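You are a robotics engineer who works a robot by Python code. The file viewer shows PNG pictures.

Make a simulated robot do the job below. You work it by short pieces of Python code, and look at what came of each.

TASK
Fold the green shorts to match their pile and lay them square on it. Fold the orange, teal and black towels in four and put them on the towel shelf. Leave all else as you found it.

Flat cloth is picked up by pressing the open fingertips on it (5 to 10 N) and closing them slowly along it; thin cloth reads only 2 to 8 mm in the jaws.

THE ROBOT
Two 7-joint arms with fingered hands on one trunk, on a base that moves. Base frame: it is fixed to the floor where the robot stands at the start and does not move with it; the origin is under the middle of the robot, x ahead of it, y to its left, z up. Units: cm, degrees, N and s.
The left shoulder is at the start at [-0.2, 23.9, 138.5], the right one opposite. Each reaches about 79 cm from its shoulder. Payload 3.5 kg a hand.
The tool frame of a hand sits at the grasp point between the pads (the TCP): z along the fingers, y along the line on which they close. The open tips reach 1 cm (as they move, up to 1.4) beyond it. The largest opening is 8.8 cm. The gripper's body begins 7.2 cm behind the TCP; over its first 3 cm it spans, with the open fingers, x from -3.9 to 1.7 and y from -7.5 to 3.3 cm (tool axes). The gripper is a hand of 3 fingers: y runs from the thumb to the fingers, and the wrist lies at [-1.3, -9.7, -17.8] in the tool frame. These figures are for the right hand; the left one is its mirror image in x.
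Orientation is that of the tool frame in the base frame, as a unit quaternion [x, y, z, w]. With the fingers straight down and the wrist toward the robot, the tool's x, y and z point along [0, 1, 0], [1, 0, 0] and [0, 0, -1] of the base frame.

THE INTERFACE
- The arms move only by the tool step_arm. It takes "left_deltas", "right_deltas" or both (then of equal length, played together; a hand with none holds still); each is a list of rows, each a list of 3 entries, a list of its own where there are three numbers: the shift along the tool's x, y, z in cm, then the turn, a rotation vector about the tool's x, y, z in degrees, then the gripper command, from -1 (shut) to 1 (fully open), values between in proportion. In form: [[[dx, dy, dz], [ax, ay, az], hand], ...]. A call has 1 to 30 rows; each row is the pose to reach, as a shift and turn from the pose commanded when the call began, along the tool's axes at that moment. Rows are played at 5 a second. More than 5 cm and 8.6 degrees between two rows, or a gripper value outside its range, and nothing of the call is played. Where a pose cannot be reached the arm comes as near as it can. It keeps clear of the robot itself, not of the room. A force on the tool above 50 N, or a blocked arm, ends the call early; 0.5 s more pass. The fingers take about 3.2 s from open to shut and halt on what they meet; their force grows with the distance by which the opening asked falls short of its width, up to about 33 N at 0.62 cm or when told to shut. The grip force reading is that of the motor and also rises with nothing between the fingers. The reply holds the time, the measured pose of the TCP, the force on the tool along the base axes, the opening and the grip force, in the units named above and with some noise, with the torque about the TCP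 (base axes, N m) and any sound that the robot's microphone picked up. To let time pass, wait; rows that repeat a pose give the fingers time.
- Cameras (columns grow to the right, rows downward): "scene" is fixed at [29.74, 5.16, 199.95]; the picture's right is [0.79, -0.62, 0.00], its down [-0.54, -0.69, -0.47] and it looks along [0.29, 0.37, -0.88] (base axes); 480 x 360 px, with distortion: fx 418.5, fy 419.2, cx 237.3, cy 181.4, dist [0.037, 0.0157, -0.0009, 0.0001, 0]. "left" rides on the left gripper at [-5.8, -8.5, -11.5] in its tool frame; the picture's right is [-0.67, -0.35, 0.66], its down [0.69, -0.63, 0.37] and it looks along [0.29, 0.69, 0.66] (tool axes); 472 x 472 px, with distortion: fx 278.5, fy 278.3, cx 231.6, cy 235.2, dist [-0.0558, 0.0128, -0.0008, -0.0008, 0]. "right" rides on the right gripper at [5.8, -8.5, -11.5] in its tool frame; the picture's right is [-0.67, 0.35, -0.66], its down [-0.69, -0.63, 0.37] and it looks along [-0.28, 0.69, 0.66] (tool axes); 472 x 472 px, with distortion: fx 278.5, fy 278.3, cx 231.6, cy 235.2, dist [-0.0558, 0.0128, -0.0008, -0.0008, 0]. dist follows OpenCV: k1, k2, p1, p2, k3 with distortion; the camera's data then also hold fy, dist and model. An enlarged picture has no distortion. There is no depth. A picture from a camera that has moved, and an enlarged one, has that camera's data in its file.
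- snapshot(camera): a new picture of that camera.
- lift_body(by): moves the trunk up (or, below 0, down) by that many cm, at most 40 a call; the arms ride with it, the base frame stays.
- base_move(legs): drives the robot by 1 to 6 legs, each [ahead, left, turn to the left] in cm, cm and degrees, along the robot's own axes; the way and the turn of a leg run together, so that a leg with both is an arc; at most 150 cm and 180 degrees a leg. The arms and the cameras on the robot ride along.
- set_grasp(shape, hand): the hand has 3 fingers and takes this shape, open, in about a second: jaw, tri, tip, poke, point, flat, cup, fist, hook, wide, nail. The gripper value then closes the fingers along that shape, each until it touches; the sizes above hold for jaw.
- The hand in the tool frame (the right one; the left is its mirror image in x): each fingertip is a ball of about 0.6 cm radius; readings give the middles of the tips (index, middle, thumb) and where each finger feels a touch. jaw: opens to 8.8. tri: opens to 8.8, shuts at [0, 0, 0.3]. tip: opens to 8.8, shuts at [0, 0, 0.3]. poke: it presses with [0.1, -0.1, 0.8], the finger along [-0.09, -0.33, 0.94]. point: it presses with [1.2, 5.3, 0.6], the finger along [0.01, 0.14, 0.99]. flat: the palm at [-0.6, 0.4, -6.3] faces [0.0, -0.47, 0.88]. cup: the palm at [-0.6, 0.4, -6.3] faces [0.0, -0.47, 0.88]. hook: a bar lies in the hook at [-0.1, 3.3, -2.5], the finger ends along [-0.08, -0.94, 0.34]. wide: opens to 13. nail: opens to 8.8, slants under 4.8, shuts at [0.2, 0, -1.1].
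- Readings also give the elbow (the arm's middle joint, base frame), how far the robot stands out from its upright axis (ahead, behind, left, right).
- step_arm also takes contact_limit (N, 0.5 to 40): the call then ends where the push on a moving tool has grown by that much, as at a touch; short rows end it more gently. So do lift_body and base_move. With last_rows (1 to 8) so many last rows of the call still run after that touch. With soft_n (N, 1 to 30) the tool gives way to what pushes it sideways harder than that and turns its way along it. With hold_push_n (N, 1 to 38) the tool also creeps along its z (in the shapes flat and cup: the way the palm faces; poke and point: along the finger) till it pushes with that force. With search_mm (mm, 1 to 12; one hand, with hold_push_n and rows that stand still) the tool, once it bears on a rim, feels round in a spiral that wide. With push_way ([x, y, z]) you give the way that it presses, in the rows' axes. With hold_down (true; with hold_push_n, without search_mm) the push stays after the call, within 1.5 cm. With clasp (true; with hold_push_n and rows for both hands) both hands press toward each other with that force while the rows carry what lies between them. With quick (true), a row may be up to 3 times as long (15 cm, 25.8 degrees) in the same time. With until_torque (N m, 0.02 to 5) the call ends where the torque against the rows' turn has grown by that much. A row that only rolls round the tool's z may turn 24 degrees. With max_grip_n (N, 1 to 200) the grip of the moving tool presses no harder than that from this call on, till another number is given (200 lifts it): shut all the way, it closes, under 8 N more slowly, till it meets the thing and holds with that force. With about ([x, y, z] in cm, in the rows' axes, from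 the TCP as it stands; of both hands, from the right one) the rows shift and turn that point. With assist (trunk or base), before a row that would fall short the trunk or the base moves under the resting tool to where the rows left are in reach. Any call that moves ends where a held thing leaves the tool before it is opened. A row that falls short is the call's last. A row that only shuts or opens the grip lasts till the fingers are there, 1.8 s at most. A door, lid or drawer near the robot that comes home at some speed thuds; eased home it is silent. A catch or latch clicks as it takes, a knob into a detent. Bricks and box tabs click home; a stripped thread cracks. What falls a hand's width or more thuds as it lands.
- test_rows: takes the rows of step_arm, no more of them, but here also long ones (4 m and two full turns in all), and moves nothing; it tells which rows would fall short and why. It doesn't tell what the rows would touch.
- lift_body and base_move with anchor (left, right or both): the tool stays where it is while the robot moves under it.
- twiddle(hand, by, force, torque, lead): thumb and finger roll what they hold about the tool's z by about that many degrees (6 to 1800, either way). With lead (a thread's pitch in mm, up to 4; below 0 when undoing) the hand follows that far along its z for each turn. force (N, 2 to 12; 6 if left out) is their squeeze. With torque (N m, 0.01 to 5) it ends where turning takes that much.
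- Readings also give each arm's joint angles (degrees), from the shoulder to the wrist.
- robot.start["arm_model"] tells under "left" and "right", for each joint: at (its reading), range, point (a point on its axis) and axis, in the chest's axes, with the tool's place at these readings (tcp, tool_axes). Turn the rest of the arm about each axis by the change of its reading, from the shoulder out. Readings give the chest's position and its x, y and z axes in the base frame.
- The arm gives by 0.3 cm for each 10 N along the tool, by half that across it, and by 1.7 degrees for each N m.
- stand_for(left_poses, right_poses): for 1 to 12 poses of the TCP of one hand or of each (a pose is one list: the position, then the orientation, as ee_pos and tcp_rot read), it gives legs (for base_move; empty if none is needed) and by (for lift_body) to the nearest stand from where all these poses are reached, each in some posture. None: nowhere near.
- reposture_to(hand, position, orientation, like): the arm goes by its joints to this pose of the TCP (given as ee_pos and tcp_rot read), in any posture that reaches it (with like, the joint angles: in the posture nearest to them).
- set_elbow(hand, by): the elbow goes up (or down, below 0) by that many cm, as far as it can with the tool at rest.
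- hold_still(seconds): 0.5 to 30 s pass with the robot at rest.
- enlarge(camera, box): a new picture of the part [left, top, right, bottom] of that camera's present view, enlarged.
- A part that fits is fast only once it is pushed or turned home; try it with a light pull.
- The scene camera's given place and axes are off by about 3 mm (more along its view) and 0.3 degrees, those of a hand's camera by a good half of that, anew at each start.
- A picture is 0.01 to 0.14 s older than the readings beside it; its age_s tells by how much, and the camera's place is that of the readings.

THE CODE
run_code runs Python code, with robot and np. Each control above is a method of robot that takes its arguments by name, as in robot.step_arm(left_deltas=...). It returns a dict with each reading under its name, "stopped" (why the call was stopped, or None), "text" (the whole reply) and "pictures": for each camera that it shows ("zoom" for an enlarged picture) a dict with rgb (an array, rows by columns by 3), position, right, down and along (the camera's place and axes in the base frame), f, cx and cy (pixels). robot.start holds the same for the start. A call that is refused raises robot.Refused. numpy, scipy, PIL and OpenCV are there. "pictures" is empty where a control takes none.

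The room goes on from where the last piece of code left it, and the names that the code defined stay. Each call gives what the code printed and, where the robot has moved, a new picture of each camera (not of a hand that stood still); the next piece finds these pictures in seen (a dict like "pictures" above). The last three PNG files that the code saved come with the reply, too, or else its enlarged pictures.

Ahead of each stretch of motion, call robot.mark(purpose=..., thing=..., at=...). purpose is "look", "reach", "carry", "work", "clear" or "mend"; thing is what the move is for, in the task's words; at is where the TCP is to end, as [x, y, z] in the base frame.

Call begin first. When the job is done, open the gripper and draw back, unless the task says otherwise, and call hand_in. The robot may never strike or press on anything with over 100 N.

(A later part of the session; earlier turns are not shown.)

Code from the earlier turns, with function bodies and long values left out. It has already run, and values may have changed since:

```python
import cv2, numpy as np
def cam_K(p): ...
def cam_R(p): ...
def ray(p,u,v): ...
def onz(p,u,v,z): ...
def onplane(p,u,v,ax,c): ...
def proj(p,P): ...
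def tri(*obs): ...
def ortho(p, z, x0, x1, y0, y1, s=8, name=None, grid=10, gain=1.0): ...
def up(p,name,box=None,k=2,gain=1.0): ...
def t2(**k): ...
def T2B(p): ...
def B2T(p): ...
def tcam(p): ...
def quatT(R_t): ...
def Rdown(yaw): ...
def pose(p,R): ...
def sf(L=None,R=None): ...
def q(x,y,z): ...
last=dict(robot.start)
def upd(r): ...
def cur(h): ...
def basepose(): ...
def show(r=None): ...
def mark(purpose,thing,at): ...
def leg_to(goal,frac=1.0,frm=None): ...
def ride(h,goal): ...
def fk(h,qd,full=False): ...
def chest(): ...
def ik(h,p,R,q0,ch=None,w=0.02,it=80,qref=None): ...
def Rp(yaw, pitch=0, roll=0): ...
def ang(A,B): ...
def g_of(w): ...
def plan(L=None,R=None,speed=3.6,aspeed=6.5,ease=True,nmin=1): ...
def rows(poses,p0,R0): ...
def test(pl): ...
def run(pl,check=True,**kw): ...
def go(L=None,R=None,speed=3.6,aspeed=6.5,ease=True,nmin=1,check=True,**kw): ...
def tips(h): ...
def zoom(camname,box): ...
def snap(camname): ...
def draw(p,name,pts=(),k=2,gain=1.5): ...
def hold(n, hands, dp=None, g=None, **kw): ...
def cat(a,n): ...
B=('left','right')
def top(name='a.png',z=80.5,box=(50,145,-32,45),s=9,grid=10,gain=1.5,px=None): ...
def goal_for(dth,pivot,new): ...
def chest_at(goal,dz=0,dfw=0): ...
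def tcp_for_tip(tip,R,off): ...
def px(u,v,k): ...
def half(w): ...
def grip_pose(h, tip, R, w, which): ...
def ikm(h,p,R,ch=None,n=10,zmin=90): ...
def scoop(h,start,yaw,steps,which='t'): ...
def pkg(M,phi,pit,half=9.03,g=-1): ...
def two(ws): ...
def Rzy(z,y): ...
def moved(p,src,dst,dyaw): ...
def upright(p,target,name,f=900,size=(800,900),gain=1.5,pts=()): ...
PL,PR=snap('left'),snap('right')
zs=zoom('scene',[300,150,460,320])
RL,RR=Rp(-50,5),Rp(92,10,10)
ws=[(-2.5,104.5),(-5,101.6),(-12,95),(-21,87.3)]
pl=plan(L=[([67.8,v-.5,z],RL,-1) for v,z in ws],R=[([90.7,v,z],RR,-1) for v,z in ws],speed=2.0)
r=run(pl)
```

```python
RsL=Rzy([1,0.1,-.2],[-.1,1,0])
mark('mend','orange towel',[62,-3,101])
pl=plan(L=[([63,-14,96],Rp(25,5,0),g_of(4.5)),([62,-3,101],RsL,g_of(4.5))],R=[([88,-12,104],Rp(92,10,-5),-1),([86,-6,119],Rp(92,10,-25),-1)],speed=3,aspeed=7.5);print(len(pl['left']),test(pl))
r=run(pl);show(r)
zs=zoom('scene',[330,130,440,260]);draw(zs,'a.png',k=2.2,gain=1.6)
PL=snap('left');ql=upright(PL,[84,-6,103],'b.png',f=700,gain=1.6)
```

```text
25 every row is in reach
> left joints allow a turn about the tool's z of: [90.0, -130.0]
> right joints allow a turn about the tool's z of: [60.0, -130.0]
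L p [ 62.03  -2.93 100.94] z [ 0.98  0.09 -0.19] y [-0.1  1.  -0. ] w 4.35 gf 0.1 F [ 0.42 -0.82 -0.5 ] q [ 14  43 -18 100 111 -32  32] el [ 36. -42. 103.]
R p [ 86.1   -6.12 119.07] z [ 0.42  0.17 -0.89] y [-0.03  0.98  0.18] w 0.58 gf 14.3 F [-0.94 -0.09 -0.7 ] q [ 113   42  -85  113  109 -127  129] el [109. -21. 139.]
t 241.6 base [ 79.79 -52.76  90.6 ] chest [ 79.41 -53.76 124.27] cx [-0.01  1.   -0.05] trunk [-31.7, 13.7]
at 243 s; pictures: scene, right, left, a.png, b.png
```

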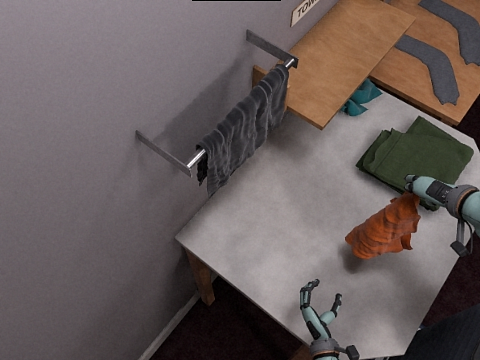

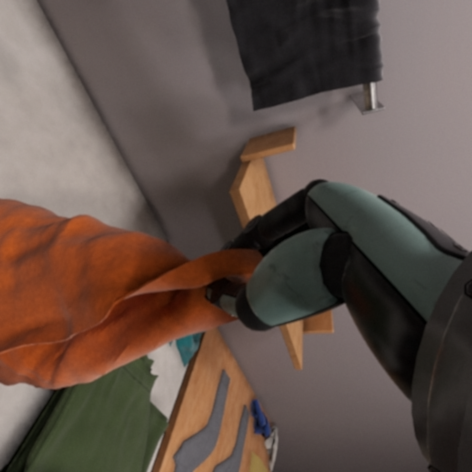

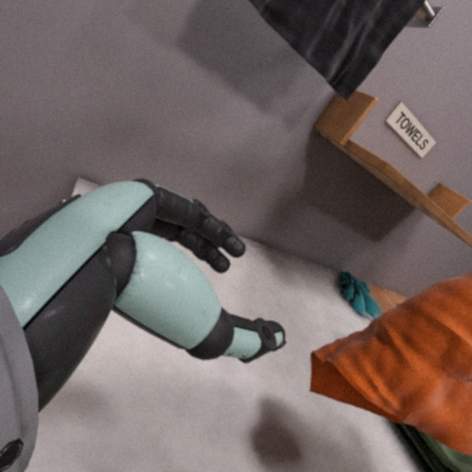

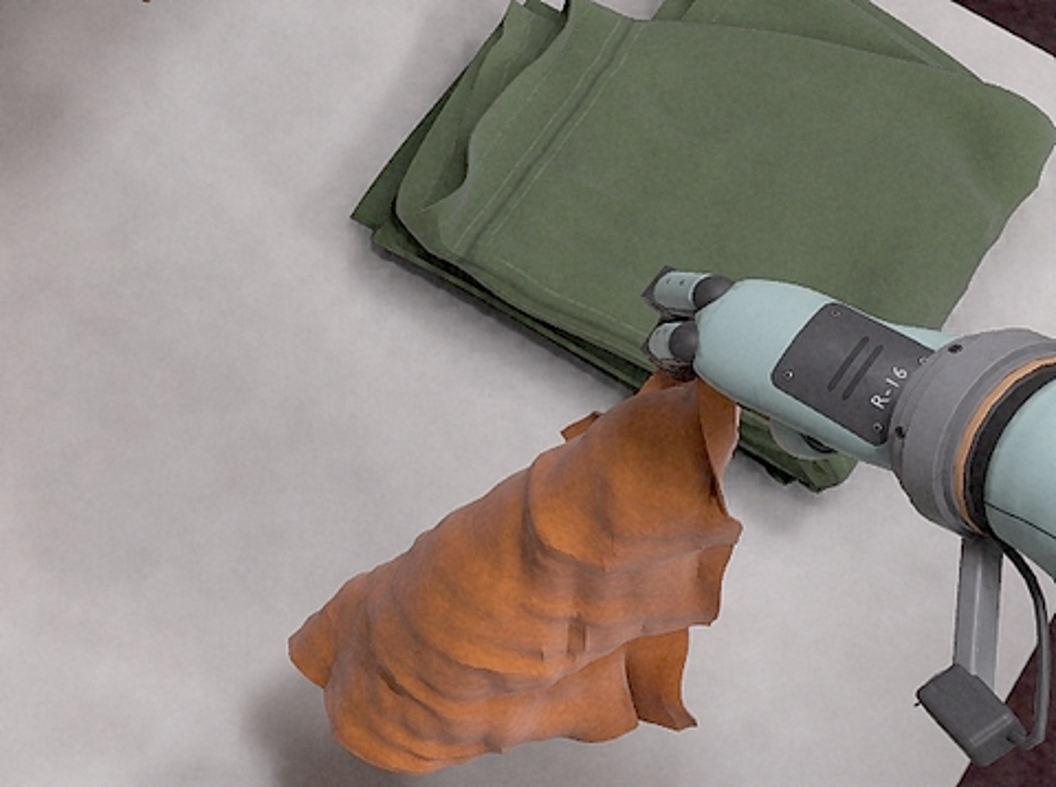

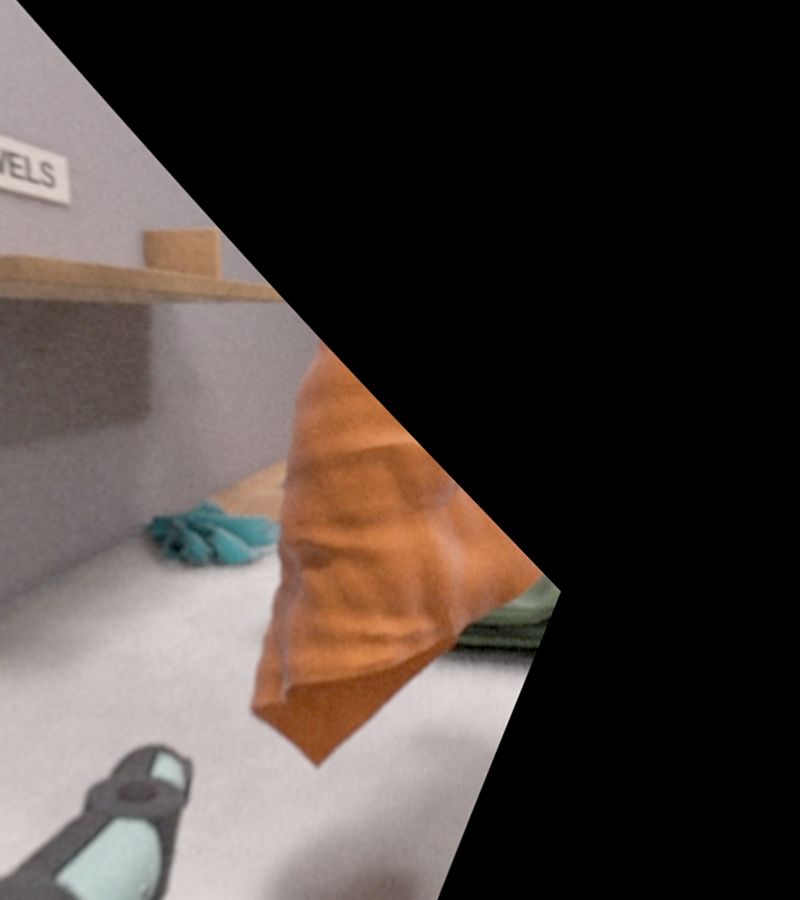

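```python
def Rshake(h,az,down=.15):
    z=np.array([np.cos(np.radians(az)),np.sin(np.radians(az)),-down]);s=1 if h=='left' else -1
    return Rzy(z,[-s*z[1],s*z[0],0])
mark('mend','orange towel',[72,-13,100])
pl=plan(L=[([71,-13,100],Rshake('left',48),g_of(4.5))],R=[([87,3,119],Rp(55,10,-20),-1)],speed=1.4,aspeed=3.5);print(len(pl['left']),test(pl))
r=run(pl);r=upd(robot.hold_still(seconds=2));show(r)
zs=zoom('scene',[310,120,420,250]);draw(zs,'a.png',k=2.2,gain=1.6)
PL=snap('left');ql=upright(PL,[81,-3,100],'b.png',f=700,gain=1.6)
PR=snap('right');draw(PR,'c.png',k=2,gain=1.5)
```

```text
14 every row is in reach
> left joints allow a turn about the tool's z of: [360.0, -70.0]
> right joints allow a turn about the tool's z of: [40.0, -140.0]
L p [ 71.   -13.01  99.98] z [ 0.66  0.74 -0.15] y [-0.74  0.67  0.  ] w 4.35 gf 0.0 F [ 0.8  -1.83  0.8 ] q [ 20  40 -67 130 103  90 -40] el [ 39. -40. 101.]
R p [ 87.01   3.   119.02] z [ 0.37 -0.06 -0.93] y [0.56 0.81 0.18] w 0.55 gf 14.4 F [-0.3  -0.85  0.3 ] q [ 116   26  -96   71  124 -132  139] el [100. -20. 138.]
t 250.0 base [ 79.79 -52.76  90.6 ] chest [ 79.42 -53.74 124.23] cx [-0.01  1.   -0.05] trunk [-31.7, 13.7]
at 251 s; pictures: scene, right, left, a.png, b.png, c.png
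```

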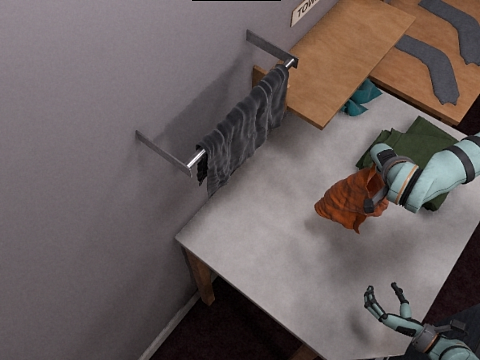

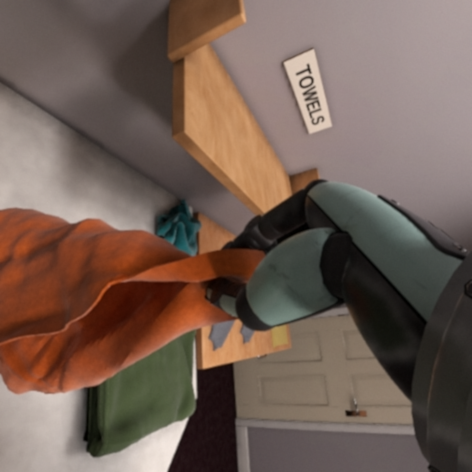

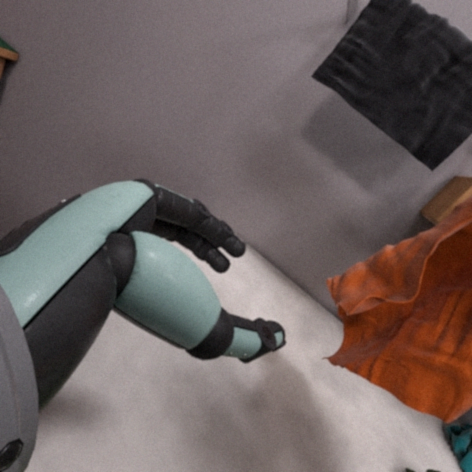

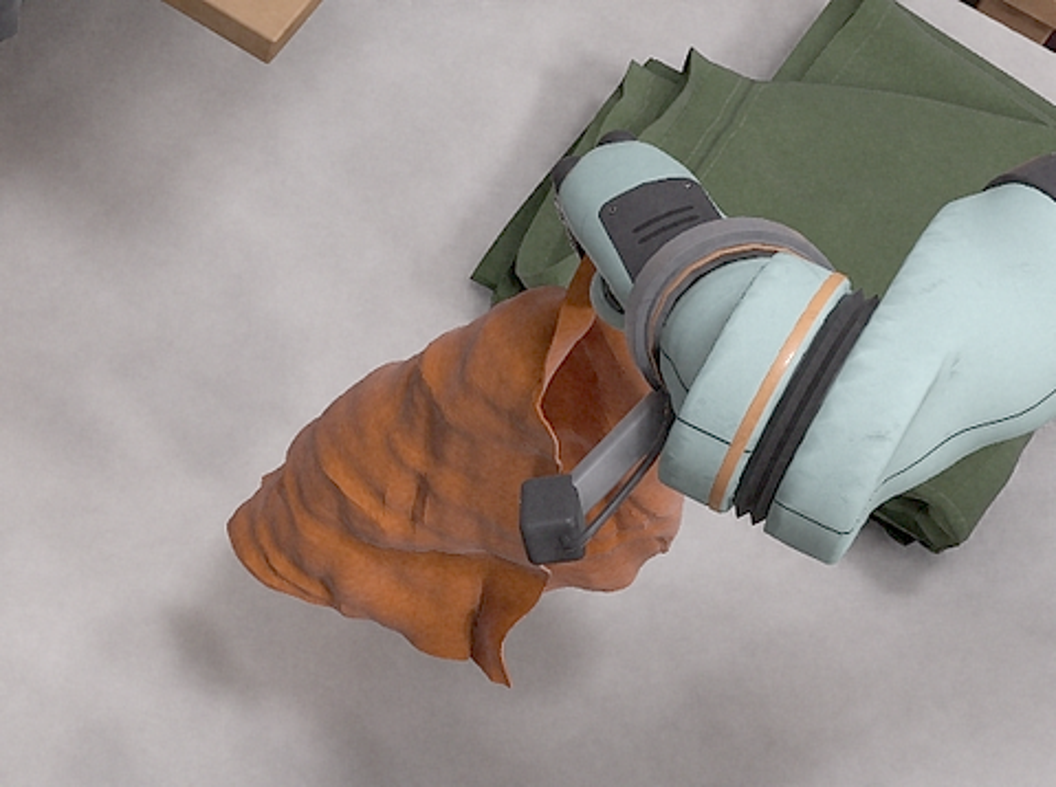

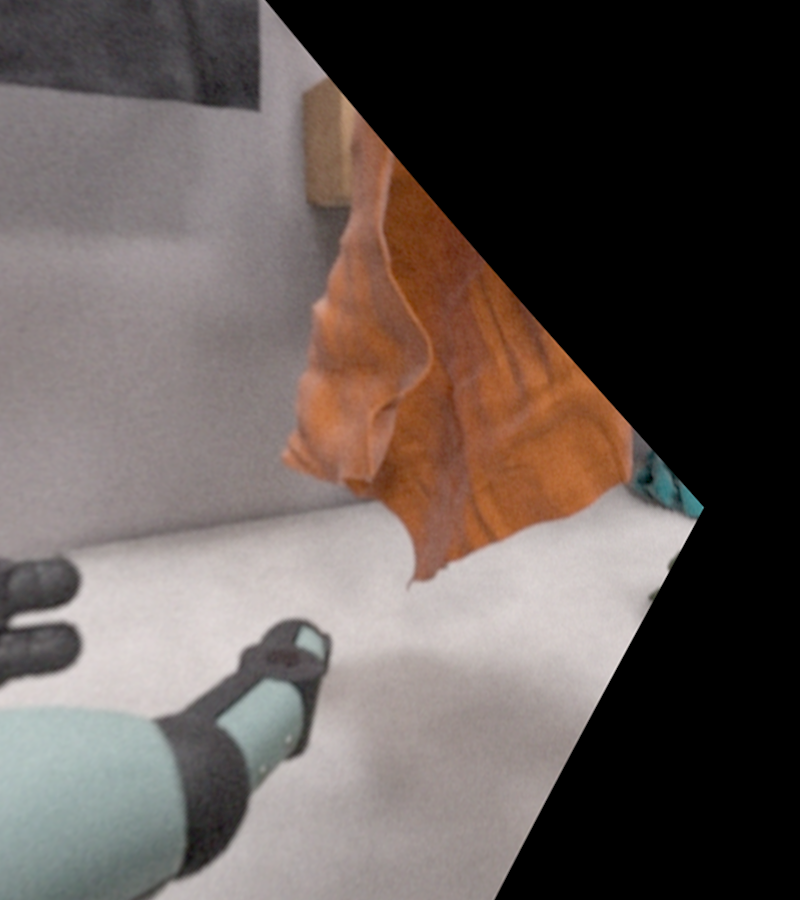

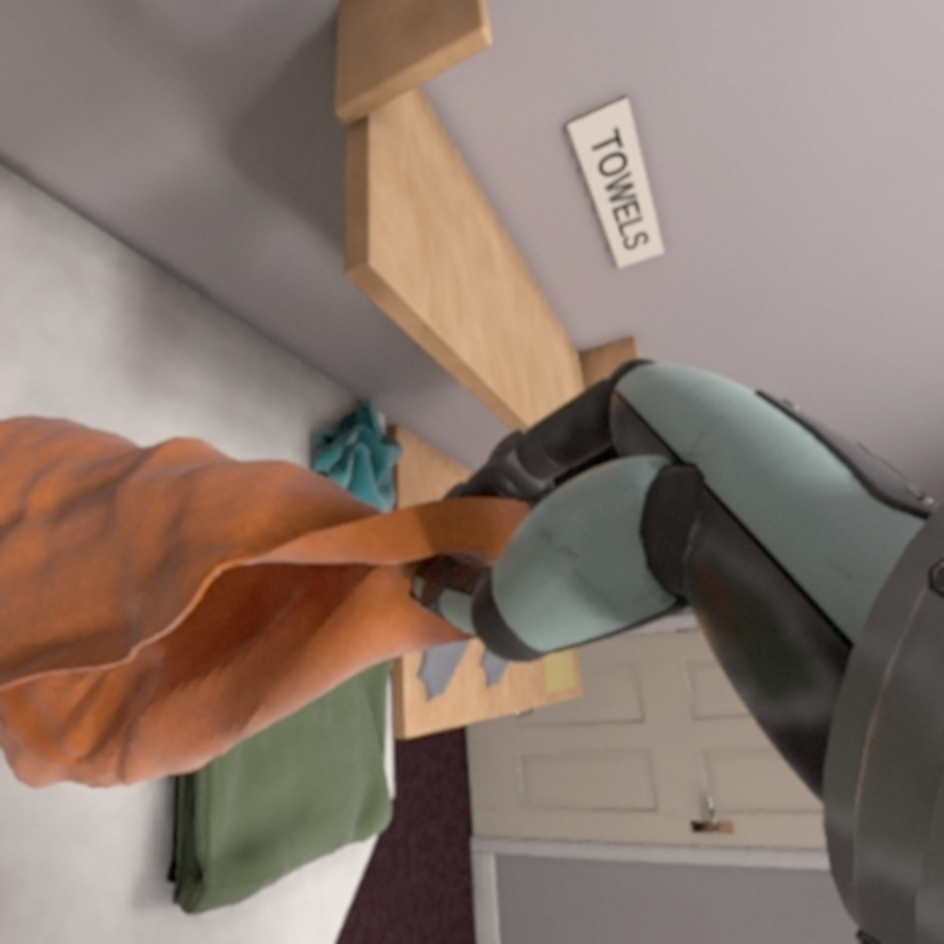

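```python
zs=zoom('scene',[335,200,385,245]);zl=zoom('left',[300,220,440,380]);ql=upright(zl,[82,-3,99],'b.png',f=1600,gain=1.6);draw(zs,'a.png',k=2,gain=1.7)
```

```text
at 251 s; pictures: b.png, a.png
```

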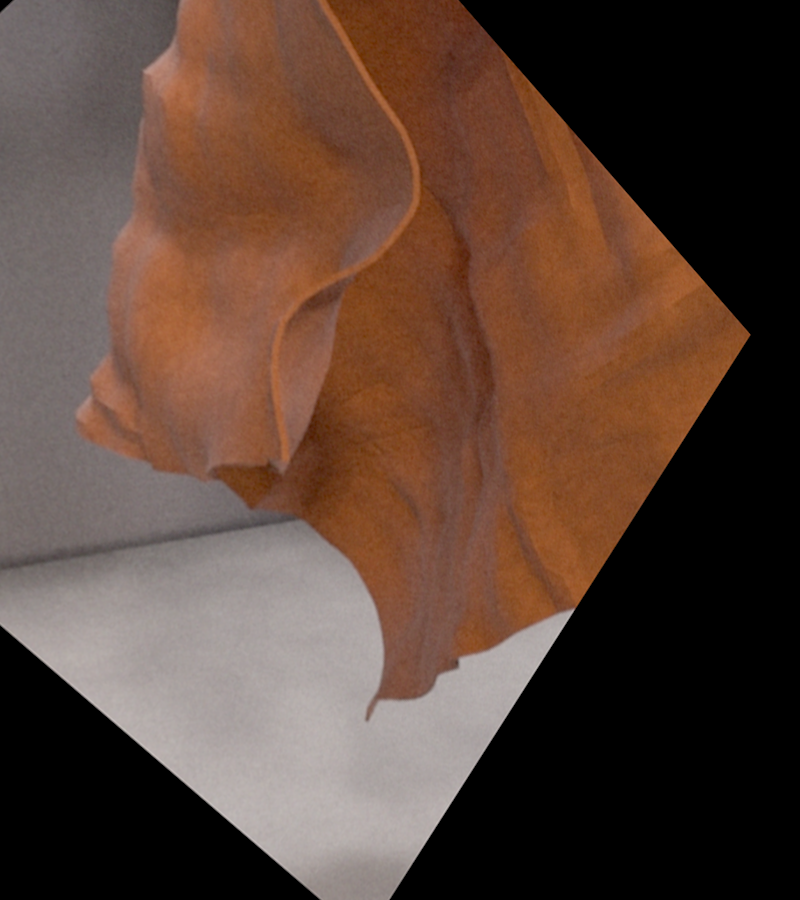

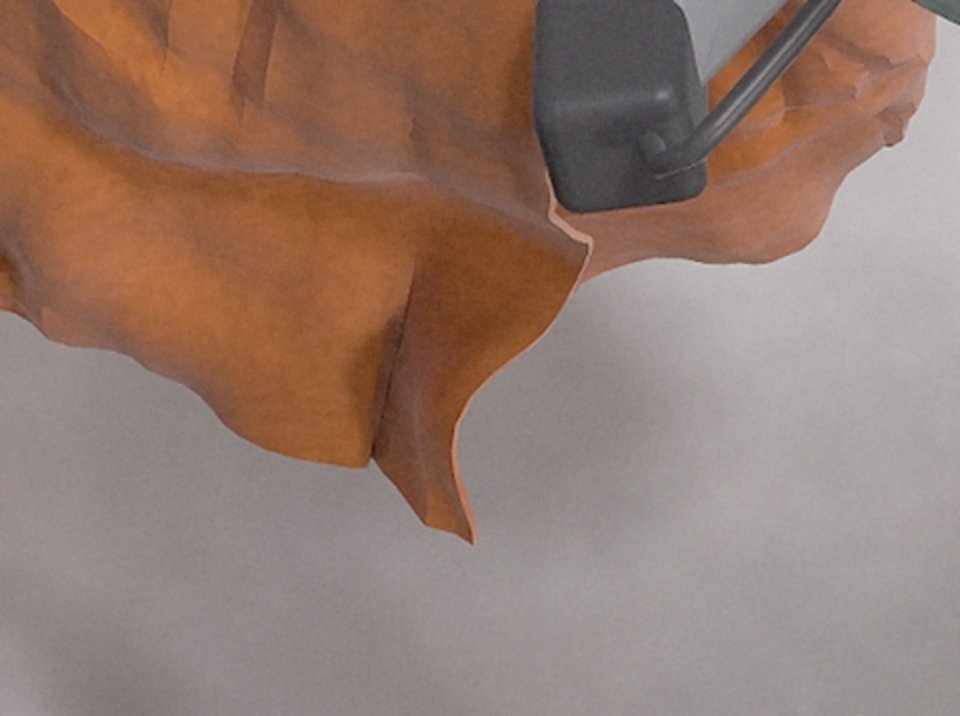

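```python
A=tri((zs,*px(474,543,2)),(ql,285,467));print('corner',A)
print('edge up 1',tri((zs,*px(458,425,2)),(ql,282,322)))
print('edge up 2',tri((zs,*px(590,245,2)),(ql,417,180)))
print('bottom edge',tri((zs,*px(372,460,2)),(ql,213,468)),tri((zs,*px(425,525,2)),(ql,272,463)))
```

```text
corner (array([80.46, -1.58, 98.51]), [0.03, 0.03])
edge up 1 (array([ 80.93,  -0.35, 100.81]), [0.01, 0.01])
edge up 2 (array([ 83.63,  -0.42, 103.2 ]), [0.0, 0.0])
bottom edge (array([80.32,  0.54, 98.13]), [0.51, 0.51]) (array([80.43, -0.81, 98.31]), [0.06, 0.06])
at 251 s; pictures: none, as the robot has not moved
```

```python
RsL=Rshake('left',68);tgt=np.array([80.7,0.2,99.7])
mark('mend','orange towel',tgt)
r=go(L=[(tgt-RsL[:,2]*6,RsL,g_of(3.6)),(tgt,RsL,g_of(3.6))],speed=2.0,aspeed=5);show(r);print(tips('left'))
zs=zoom('scene',[330,200,390,255]);draw(zs,'a.png',k=1.8,gain=1.7);draw(zoom('left',[170,190,350,370]),'b.png',k=1.6,gain=1.6)
```

```text
> left joints allow a turn about the tool's z of: [250.0, -100.0]
L p [80.73  0.25 99.63] z [ 0.37  0.92 -0.15] y [-0.93  0.37  0.  ] w 3.65 gf 0.0 F [ 0.68 -1.91  1.3 ] q [ 35   5 -57  88  96 101 -46] el [ 57. -32.  99.]
R p [ 87.11   3.01 119.01] z [ 0.37 -0.06 -0.93] y [0.56 0.81 0.18] w 0.55 gf 13.8 F [-0.37 -1.15  0.5 ] q [ 116   26  -96   71  124 -132  139] el [100. -20. 138.]
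t 254.2 base [ 79.79 -52.76  90.6 ] chest [ 79.51 -53.69 124.23] cx [-0.01  1.   -0.05] trunk [-31.7, 13.7]
[[ 78.64   1.53 100.14]
 [ 78.49   1.25  98.73]
 [ 83.15  -0.59  99.7 ]]
at 254 s; pictures: scene, left, a.png, b.png
```

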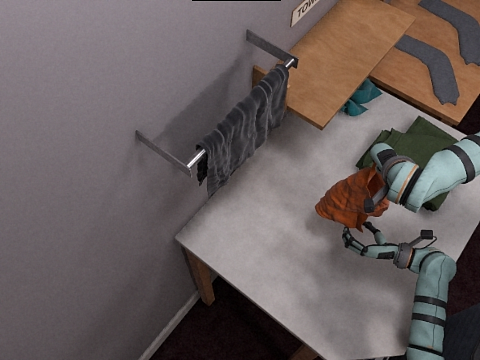

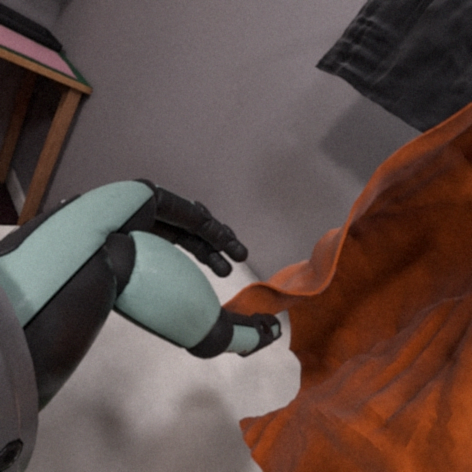

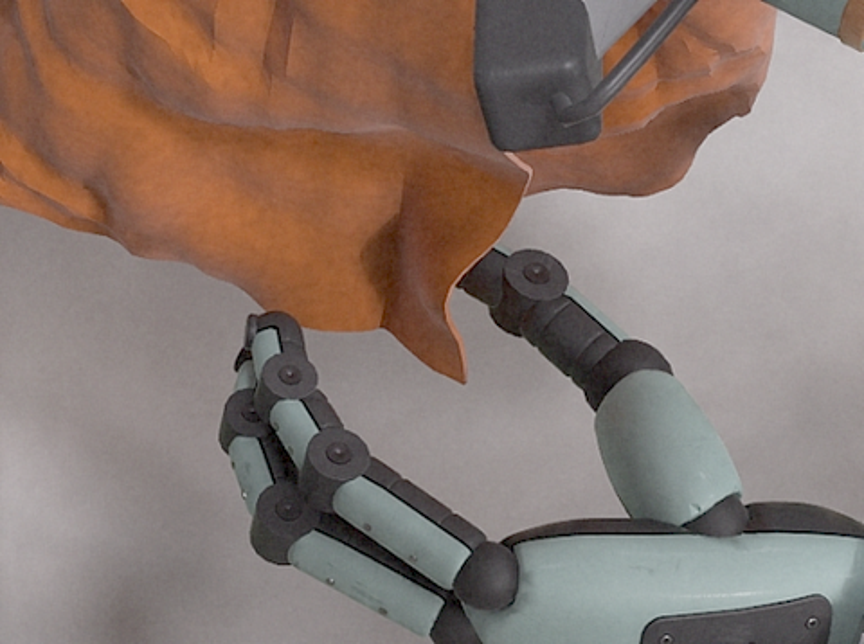

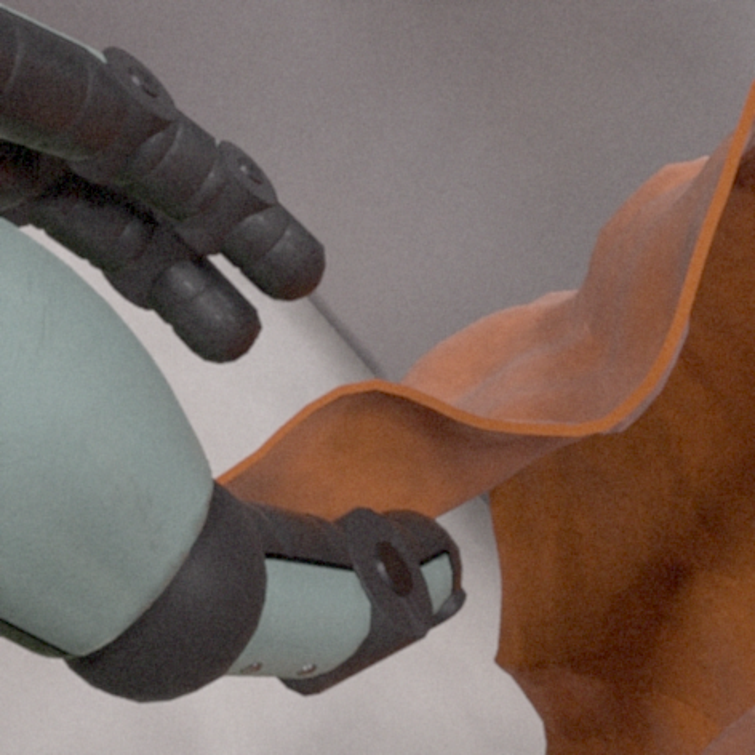

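```python
t2_=tgt+[0.2,0.5,0.5]
pl={'left':[(tgt+(t2_-tgt)*min(1,(i+1)/2),RsL,g) for i,g in enumerate(np.linspace(g_of(3.6),-1,7)[1:])]+[(t2_,RsL,-1)]*3}
r=run(pl,max_grip_n=12);show(r);print(last['left_fingertips'])
draw(zoom('left',[170,190,350,370]),'b.png',k=1.4,gain=1.6)
print(np.linalg.norm(cur('left')[0]-cur('right')[0]))
```

```text
> left joints allow a turn about the tool's z of: [250.0, -90.0]
L p [ 80.87   0.64 100.2 ] z [ 0.37  0.92 -0.15] y [-0.93  0.37  0.  ] w 0.0 gf 11.9 F [-0.6  -2.12  1.2 ] q [ 36   4 -56  88  96 101 -47] el [ 57. -32. 100.]
R p [ 87.11   3.01 119.01] z [ 0.37 -0.06 -0.93] y [0.56 0.81 0.18] w 0.55 gf 14.2 F [-0.18 -1.19  0.4 ] q [ 116   26  -96   71  124 -132  139] el [100. -20. 138.]
t 258.3 base [ 79.79 -52.76  90.6 ] chest [ 79.52 -53.69 124.23] cx [-0.01  1.   -0.05] trunk [-31.7, 13.7]
[[-0.39, 0.18, 0.29], [0.99, 0.11, 0.41], [0.25, -0.6, 0.33]]
19.95770277361601
at 259 s; pictures: scene, left, b.png
```

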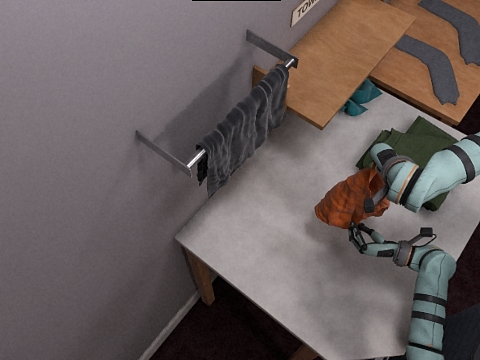

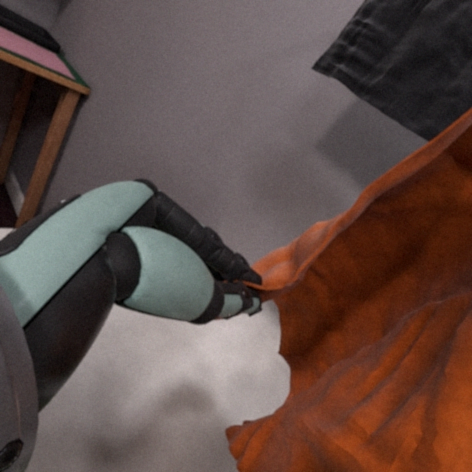

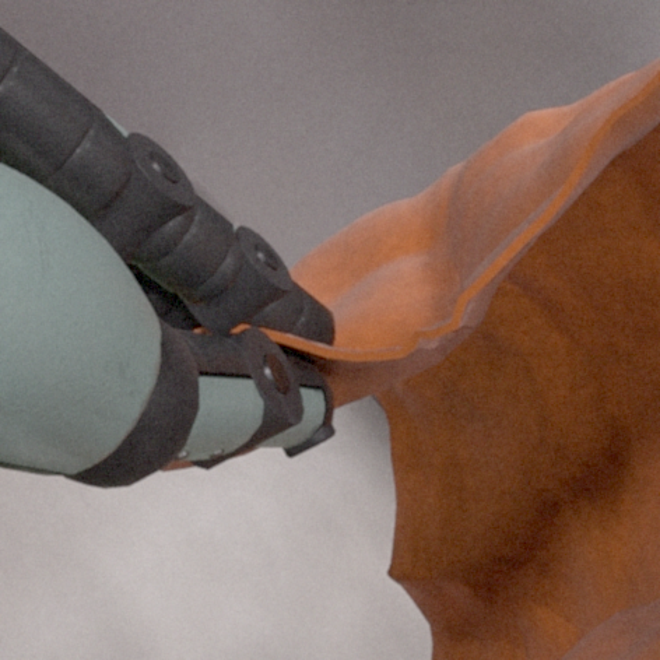

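```python
mark('work','orange towel',[90.5,-3,110])
RL,RR=Rp(90,8,-12),Rp(90,8,10)
print(RL[:,2],RR[:,2])
pl=plan(L=[([68.5,-3,110],RL,-1)],R=[([90.3,-3,110],RR,-1)],speed=2,aspeed=5.5);print(len(pl['left']),test(pl))
r=run(pl);show(r)
zs=zoom('scene',[300,150,440,300]);draw(zs,'a.png',k=2,gain=1.6)
```

```text
[ 0.21  0.14 -0.97] [-0.17  0.14 -0.98]
18 every row is in reach
> left joints allow a turn about the tool's z of: [0.0, -70.0]
> right joints allow a turn about the tool's z of: [50.0, -160.0]
L p [ 68.54  -2.92 110.  ] z [ 0.21  0.14 -0.97] y [-0.    0.99  0.14] w 0.0 gf 12.1 F [ 0.71 -0.47  0.2 ] q [  45   28  -21  120  164  123 -172] el [ 45. -27. 107.]
R p [ 90.13  -2.99 110.02] z [-0.18  0.13 -0.97] y [0.   0.99 0.14] w 0.55 gf 13.8 F [-0.37  0.6   0.  ] q [ 83  62 -73 122  72 -83 115] el [122. -24. 128.]
t 263.7 base [ 79.79 -52.76  90.6 ] chest [ 79.55 -53.7  124.24] cx [-0.01  1.   -0.05] trunk [-31.7, 13.7]
at 264 s; pictures: scene, right, left, a.png
```

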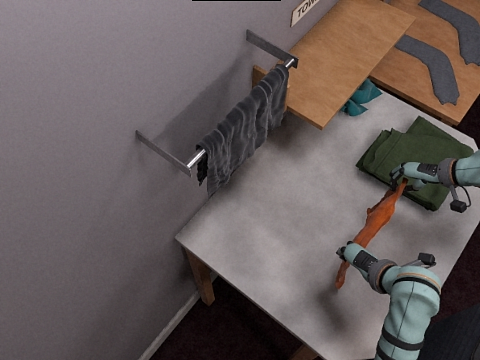

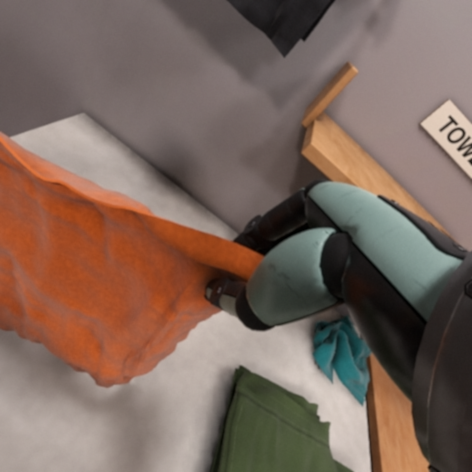

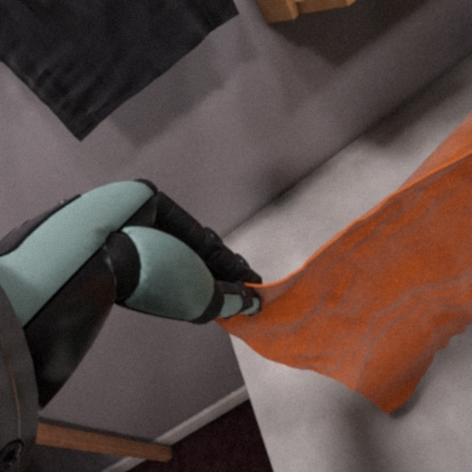

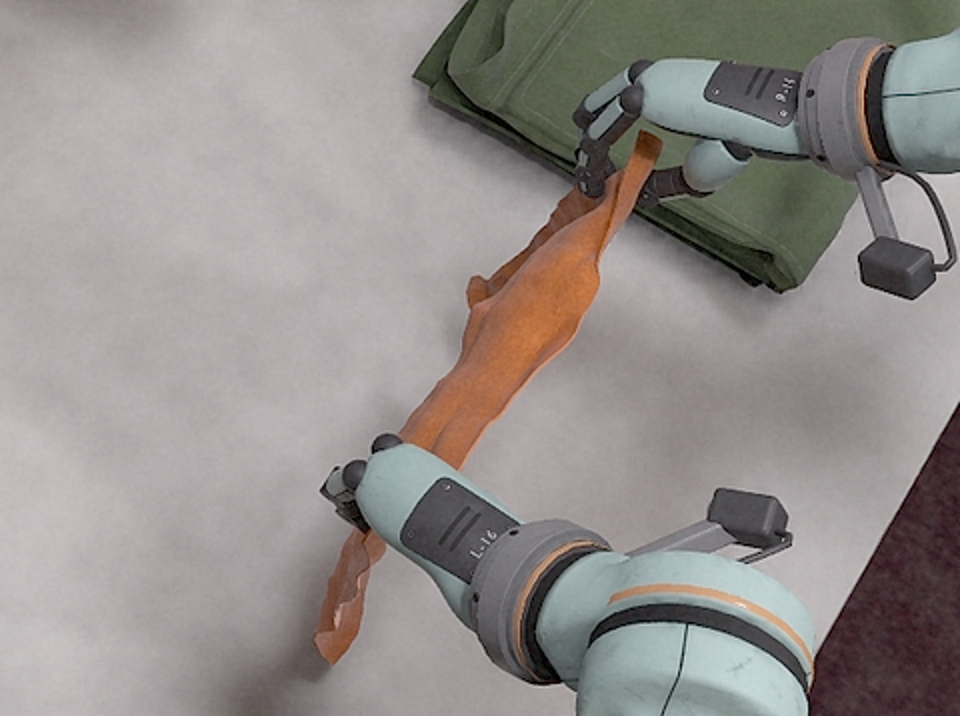

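```python
PL,PR=snap('left'),snap('right')
print('bottom L',tri((PL,390,415),(zs,*px(332,664,2))),'bottom R',tri((PR,128,380),(zs,*px(470,285,2))))
def both(ws,uL=67.6,uR=90.8,rl=-12,rr=10): return dict(L=[([uL,v,z],Rp(90,p,rl),-1) for v,z,p in ws],R=[([uR,v,z],Rp(90,p,rr),-1) for v,z,p in ws])
o1=[(-15,105,15),(-11,102,15),(-5,95,12),(3,87.5,10),(-6,89,20),(-15,83,30)]
o2=[(5,104.5,15),(1,102,15),(-5,95,15),(-14,87.5,15),(-5,89,0),(3,83,-25)]
for o in (o1,o2):
    print(test(plan(**both(o),speed=3)));print('--')
```

```text
bottom L (array([70.08, -5.65, 83.66]), [0.36, 0.36]) bottom R (array([93.16, -0.33, 87.14]), [1.36, 1.36])
left hand would fall short: row 4, 5, 13, 14 (row 4: joint 4, 7 at its end (1 is at the shoulder); short by 1.1 cm and 1.0 degrees; another posture of the arm reaches the last pose; with assist the robot looks for a place from which the rows are in reach)
right hand would fall short: row 4, 5 (row 4: joint 4 at its end (1 is at the shoulder); short by 1.7 cm and 1.0 degrees; another posture of the arm reaches the last pose; with assist the robot looks for a place from which the rows are in reach)
--
left hand would fall short: row 2, 3, 4, 16, 17, 18, 19, 20 (row 2: joint 5, 7 at its end (1 is at the shoulder); short by 3.9 cm and 2.0 degrees; another posture of the arm reaches the last pose; with assist the robot looks for a place from which the rows are in reach)
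--
at 264 s; pictures: scene
```

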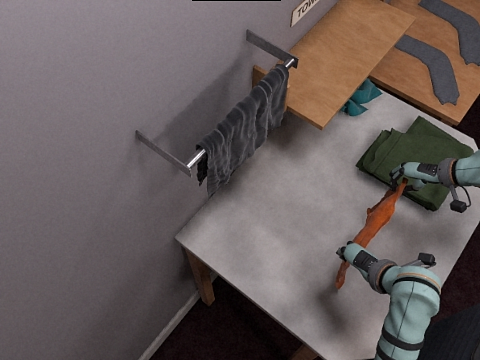

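```python
def both(ws,uL=67.6,uR=90.8,rl=-12,rr=10,yl=90,dzR=0): return dict(L=[([uL,v,z],Rp(yl,p,rl),-1) for v,z,p in ws],R=[([uR,v,z+dzR],Rp(90,p,rr),-1) for v,z,p in ws])
for yl,rl in ((90,-12),(80,-20)):
  for v0 in (-9,-6):
    o=[(v0,107.5,25),(v0+4,104.5,25),(v0+10,97,25),(v0+18,88.5,22),(v0+9,90,25),(v0+1,83,32)]
    print(yl,rl,v0,test(plan(**both(o,rl=rl,yl=yl),speed=3))[:330]);print('--')
```

```text
90 -12 -9 left hand would fall short: row 11, 12, 13 (row 11: joint 5, 7 at its end (1 is at the shoulder); short by 3.2 cm and 1.0 degrees; another posture of the arm reaches the last pose; with assist the robot looks for a place from which the rows are in reach)
--
90 -12 -6 left hand would fall short: row 10, 11, 12, 13, 14 (row 10: joint 5, 7 at its end (1 is at the shoulder); short by 3.1 cm and 1.0 degrees; another posture of the arm reaches the last pose; with assist the robot looks for a place from which the rows are in reach)
--
80 -20 -9 left hand would fall short: row 2, 3, 4, 5, 6, 7, 8, 9, 10, 11, 12, 13, 14, 15, 16, 17, 18, 19, 20 (row 2: joint 5, 7 at its end (1 is at the shoulder); short by 0.9 cm and 2.0 degrees; another posture of the arm reaches the last pose; with assist the robot looks for a place from which the rows are in reach)
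--
80 -20 -6 left hand would fall short: row 2, 3, 4, 5, 6, 7, 8, 9, 10, 11, 12, 13, 14, 15, 16, 17, 18, 19, 20 (row 2: joint 5, 7 at its end (1 is at the shoulder); short by 1.5 cm and 6.0 degrees; another posture of the arm reaches the last pose; with assist the robot looks for a place from which the rows are in reach)
--
at 264 s; pictures: scene
```

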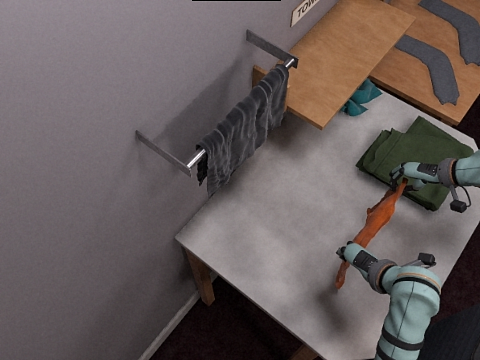

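```python
for yl,rl,pm in ((100,-8,22),(100,-8,32),(90,0,30),(108,-8,25)):
  for v0 in (-9,):
    o=[(v0,107.5,25),(v0+4,104.5,25),(v0+10,97,25),(v0+18,88.5,pm),(v0+9,90,28),(v0+1,83,32)]
    print(yl,rl,pm,v0,test(plan(**both(o,rl=rl,yl=yl),speed=3))[:230]);print('--')
```

```text
100 -8 22 -9 every row is in reach
--
100 -8 32 -9 every row is in reach
--
90 0 30 -9 every row is in reach
--
108 -8 25 -9 every row is in reach
--
at 264 s; pictures: scene
```

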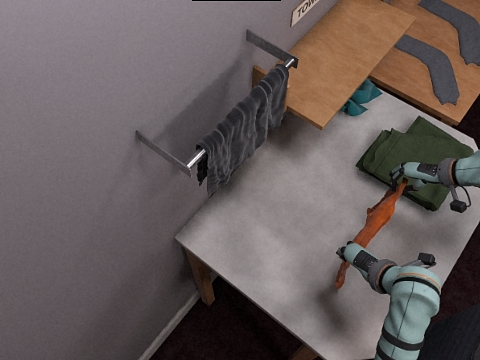

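```python
ws=[(-10,108.6,25,0,-2.3),(-6,105.7,25,0,-2.3),(1,98,26,-.5,-2),(10,89,28,-1.3,-1.3)]
pl=plan(L=[([67.5,v,z],Rp(95,p,-3),-1) for v,z,p,a,b in ws],R=[([90.7,v+a,z+b],Rp(90,p,8),-1) for v,z,p,a,b in ws],speed=1.8);print(len(pl['left']),test(pl))
mark('work','orange towel',[90.7,8.7,87.7])
r=run(pl);show(r)
_=top(name='a.png',box=(58,102,-22,18),s=20,grid=5,gain=1.5,z=80.4)
```

```text
22 every row is in reach
> left joints allow a turn about the tool's z of: [20.0, -100.0]
> right joints allow a turn about the tool's z of: [110.0, -140.0]
L p [67.59  9.79 89.07] z [ 0.01  0.47 -0.88] y [-0.07  0.88  0.47] w 0.0 gf 12.0 F [ 6.65 -1.87  1.3 ] q [  37   19  -39   78  146   58 -130] el [ 49. -30. 102.]
R p [90.57  8.63 87.7 ] z [-0.14  0.47 -0.87] y [-0.01  0.88  0.47] w 0.55 gf 14.4 F [-5.66  0.4   0.6 ] q [ 64  38 -91  81   5 -57 132] el [115. -22. 114.]
t 268.9 base [ 79.79 -52.76  90.6 ] chest [ 79.55 -53.66 124.21] cx [-0.01  1.   -0.05] trunk [-31.7, 13.7]
at 269 s; pictures: scene, right, left, a.png
```

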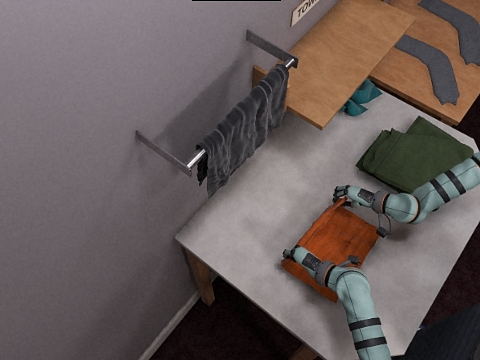

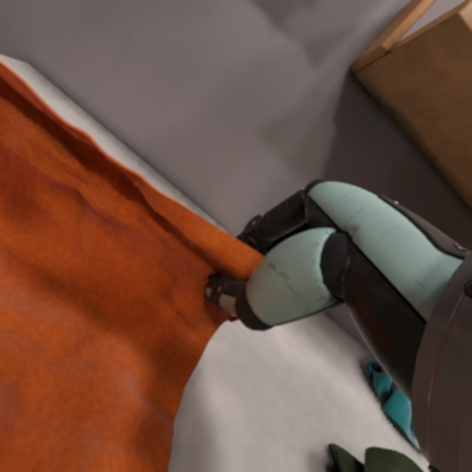

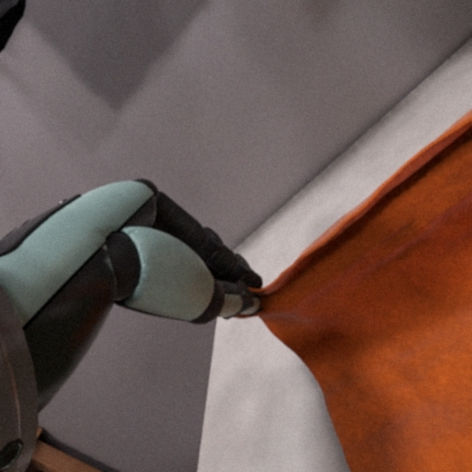

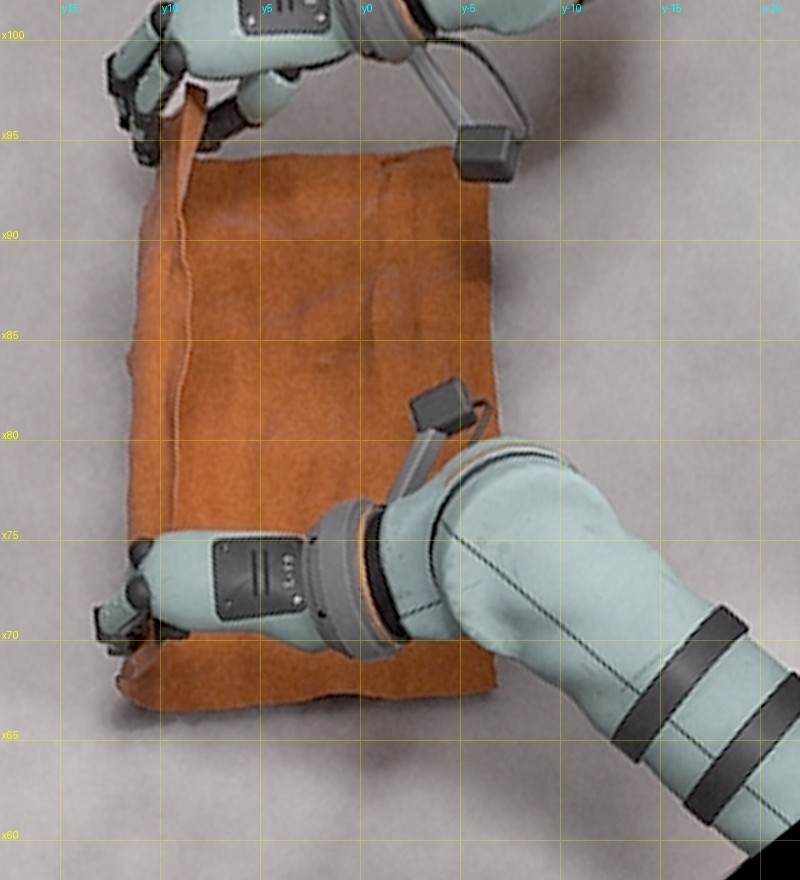

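```python
ws=[(68.6,3.5,89,28,3.8,88),(69.0,-2.3,85.6,31,-0.9,85.3),(69.2,-4.7,82.5,34,-2.9,82.5)]
pl=plan(L=[([u,v,z],Rp(93,p,-5),-1) for u,v,z,p,vr,zr_ in ws],R=[([u+22.4,vr,zr_],Rp(90,p,6),-1) for u,v,z,p,vr,zr_ in ws],speed=1.6);print(len(pl['left']),test(pl))
mark('work','orange towel',[91.6,-2.9,82.5])
r=run(pl);show(r)
_=top(name='a.png',box=(58,102,-22,18),s=20,grid=5,gain=1.5,z=80.8)
```

```text
12 every row is in reach
> left joints allow a turn about the tool's z of: [360.0, -50.0]
> right joints allow a turn about the tool's z of: [100.0, -130.0]
L p [69.13 -4.67 82.43] z [ 0.06  0.56 -0.83] y [-0.04  0.83  0.55] w 0.0 gf 12.2 F [ 4.17 -1.49  2.5 ] q [  12   20  -44   96  120   55 -116] el [ 47. -43.  96.]
R p [91.71 -2.85 82.57] z [-0.11  0.55 -0.83] y [0.   0.83 0.56] w 0.55 gf 13.9 F [-4.33 -0.52  1.1 ] q [ 49  41 -92  96  -8 -80 144] el [118. -27. 108.]
t 271.7 base [ 79.79 -52.76  90.6 ] chest [ 79.54 -53.78 124.15] cx [-0.01  1.   -0.05] trunk [-31.7, 13.7]
at 272 s; pictures: scene, right, left, a.png
```

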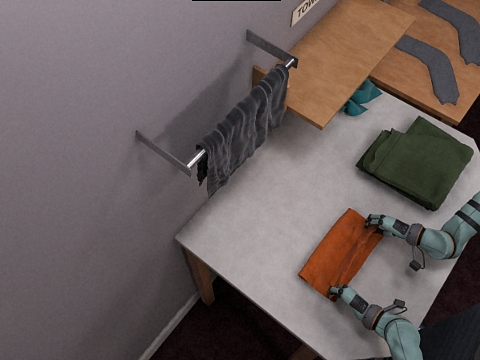

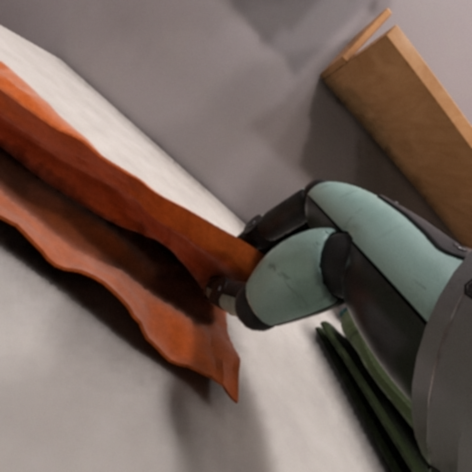

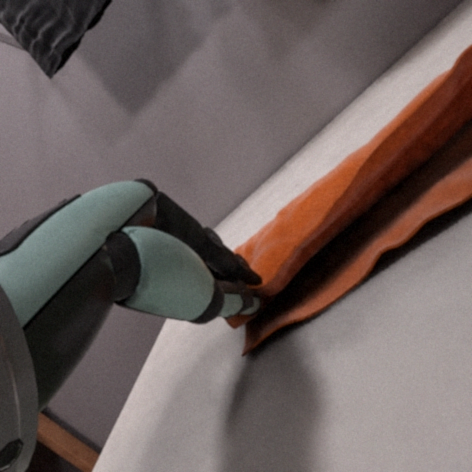

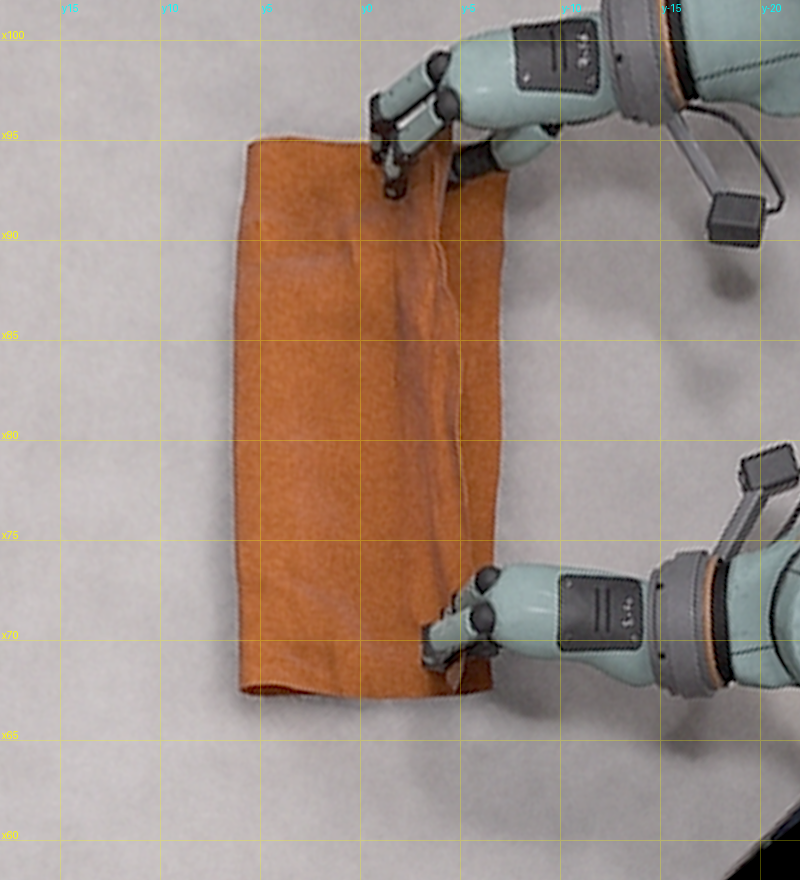

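```python
def release(hands,back,dz=(.4,.9,1.2,6),ds=(.6,1.8,4.5,7),ws=(1.6,2.8,3.2,4.8),Rend=None):
    out={}
    for h in hands:
        p,R=cur(h);d=np.array(back[h] if isinstance(back,dict) else back,float)
        k=[]
        for s,z,w in zip(ds,dz,ws): k.append((p+d*s+[0,0,z],R,g_of(w)))
        seq=[(p+(k[0][0]-p)*.5,R,g_of(ws[0]*.5)),k[0],((k[0][0]+k[1][0])/2,R,(k[0][2]+k[1][2])/2),k[1],((k[1][0]+k[2][0])/2,R,k[2][2]),k[2],((k[2][0]+k[3][0])/2,R,k[3][2]),k[3]]
        out[h]=seq
    return out
pl=release(B,[0,-1,0]);mark('clear','orange towel',pl['right'][-1][0])
r=run(pl);show(r)
_=top(name='a.png',box=(58,102,-22,18),s=20,grid=5,gain=1.5,z=80.8)
```

```text
> left joints allow a turn about the tool's z of: [220.0, -50.0]
> right joints allow a turn about the tool's z of: [90.0, -260.0]
L p [ 69.07 -11.71  88.38] z [ 0.06  0.56 -0.83] y [-0.04  0.83  0.55] w 4.58 gf 0.1 F [ 0.72 -1.3   1.3 ] q [   2   23  -45  118  119   66 -131] el [ 46. -49.  96.]
R p [91.81 -9.84 88.55] z [-0.1   0.55 -0.83] y [0.   0.83 0.55] w 4.64 gf 0.0 F [-0.05  0.22  1.3 ] q [ 44  48 -89 119  -2 -95 140] el [121. -30. 109.]
t 273.7 base [ 79.79 -52.76  90.6 ] chest [ 79.56 -53.92 124.18] cx [-0.01  1.   -0.05] trunk [-31.7, 13.7]
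at 274 s; pictures: scene, right, left, a.png
```

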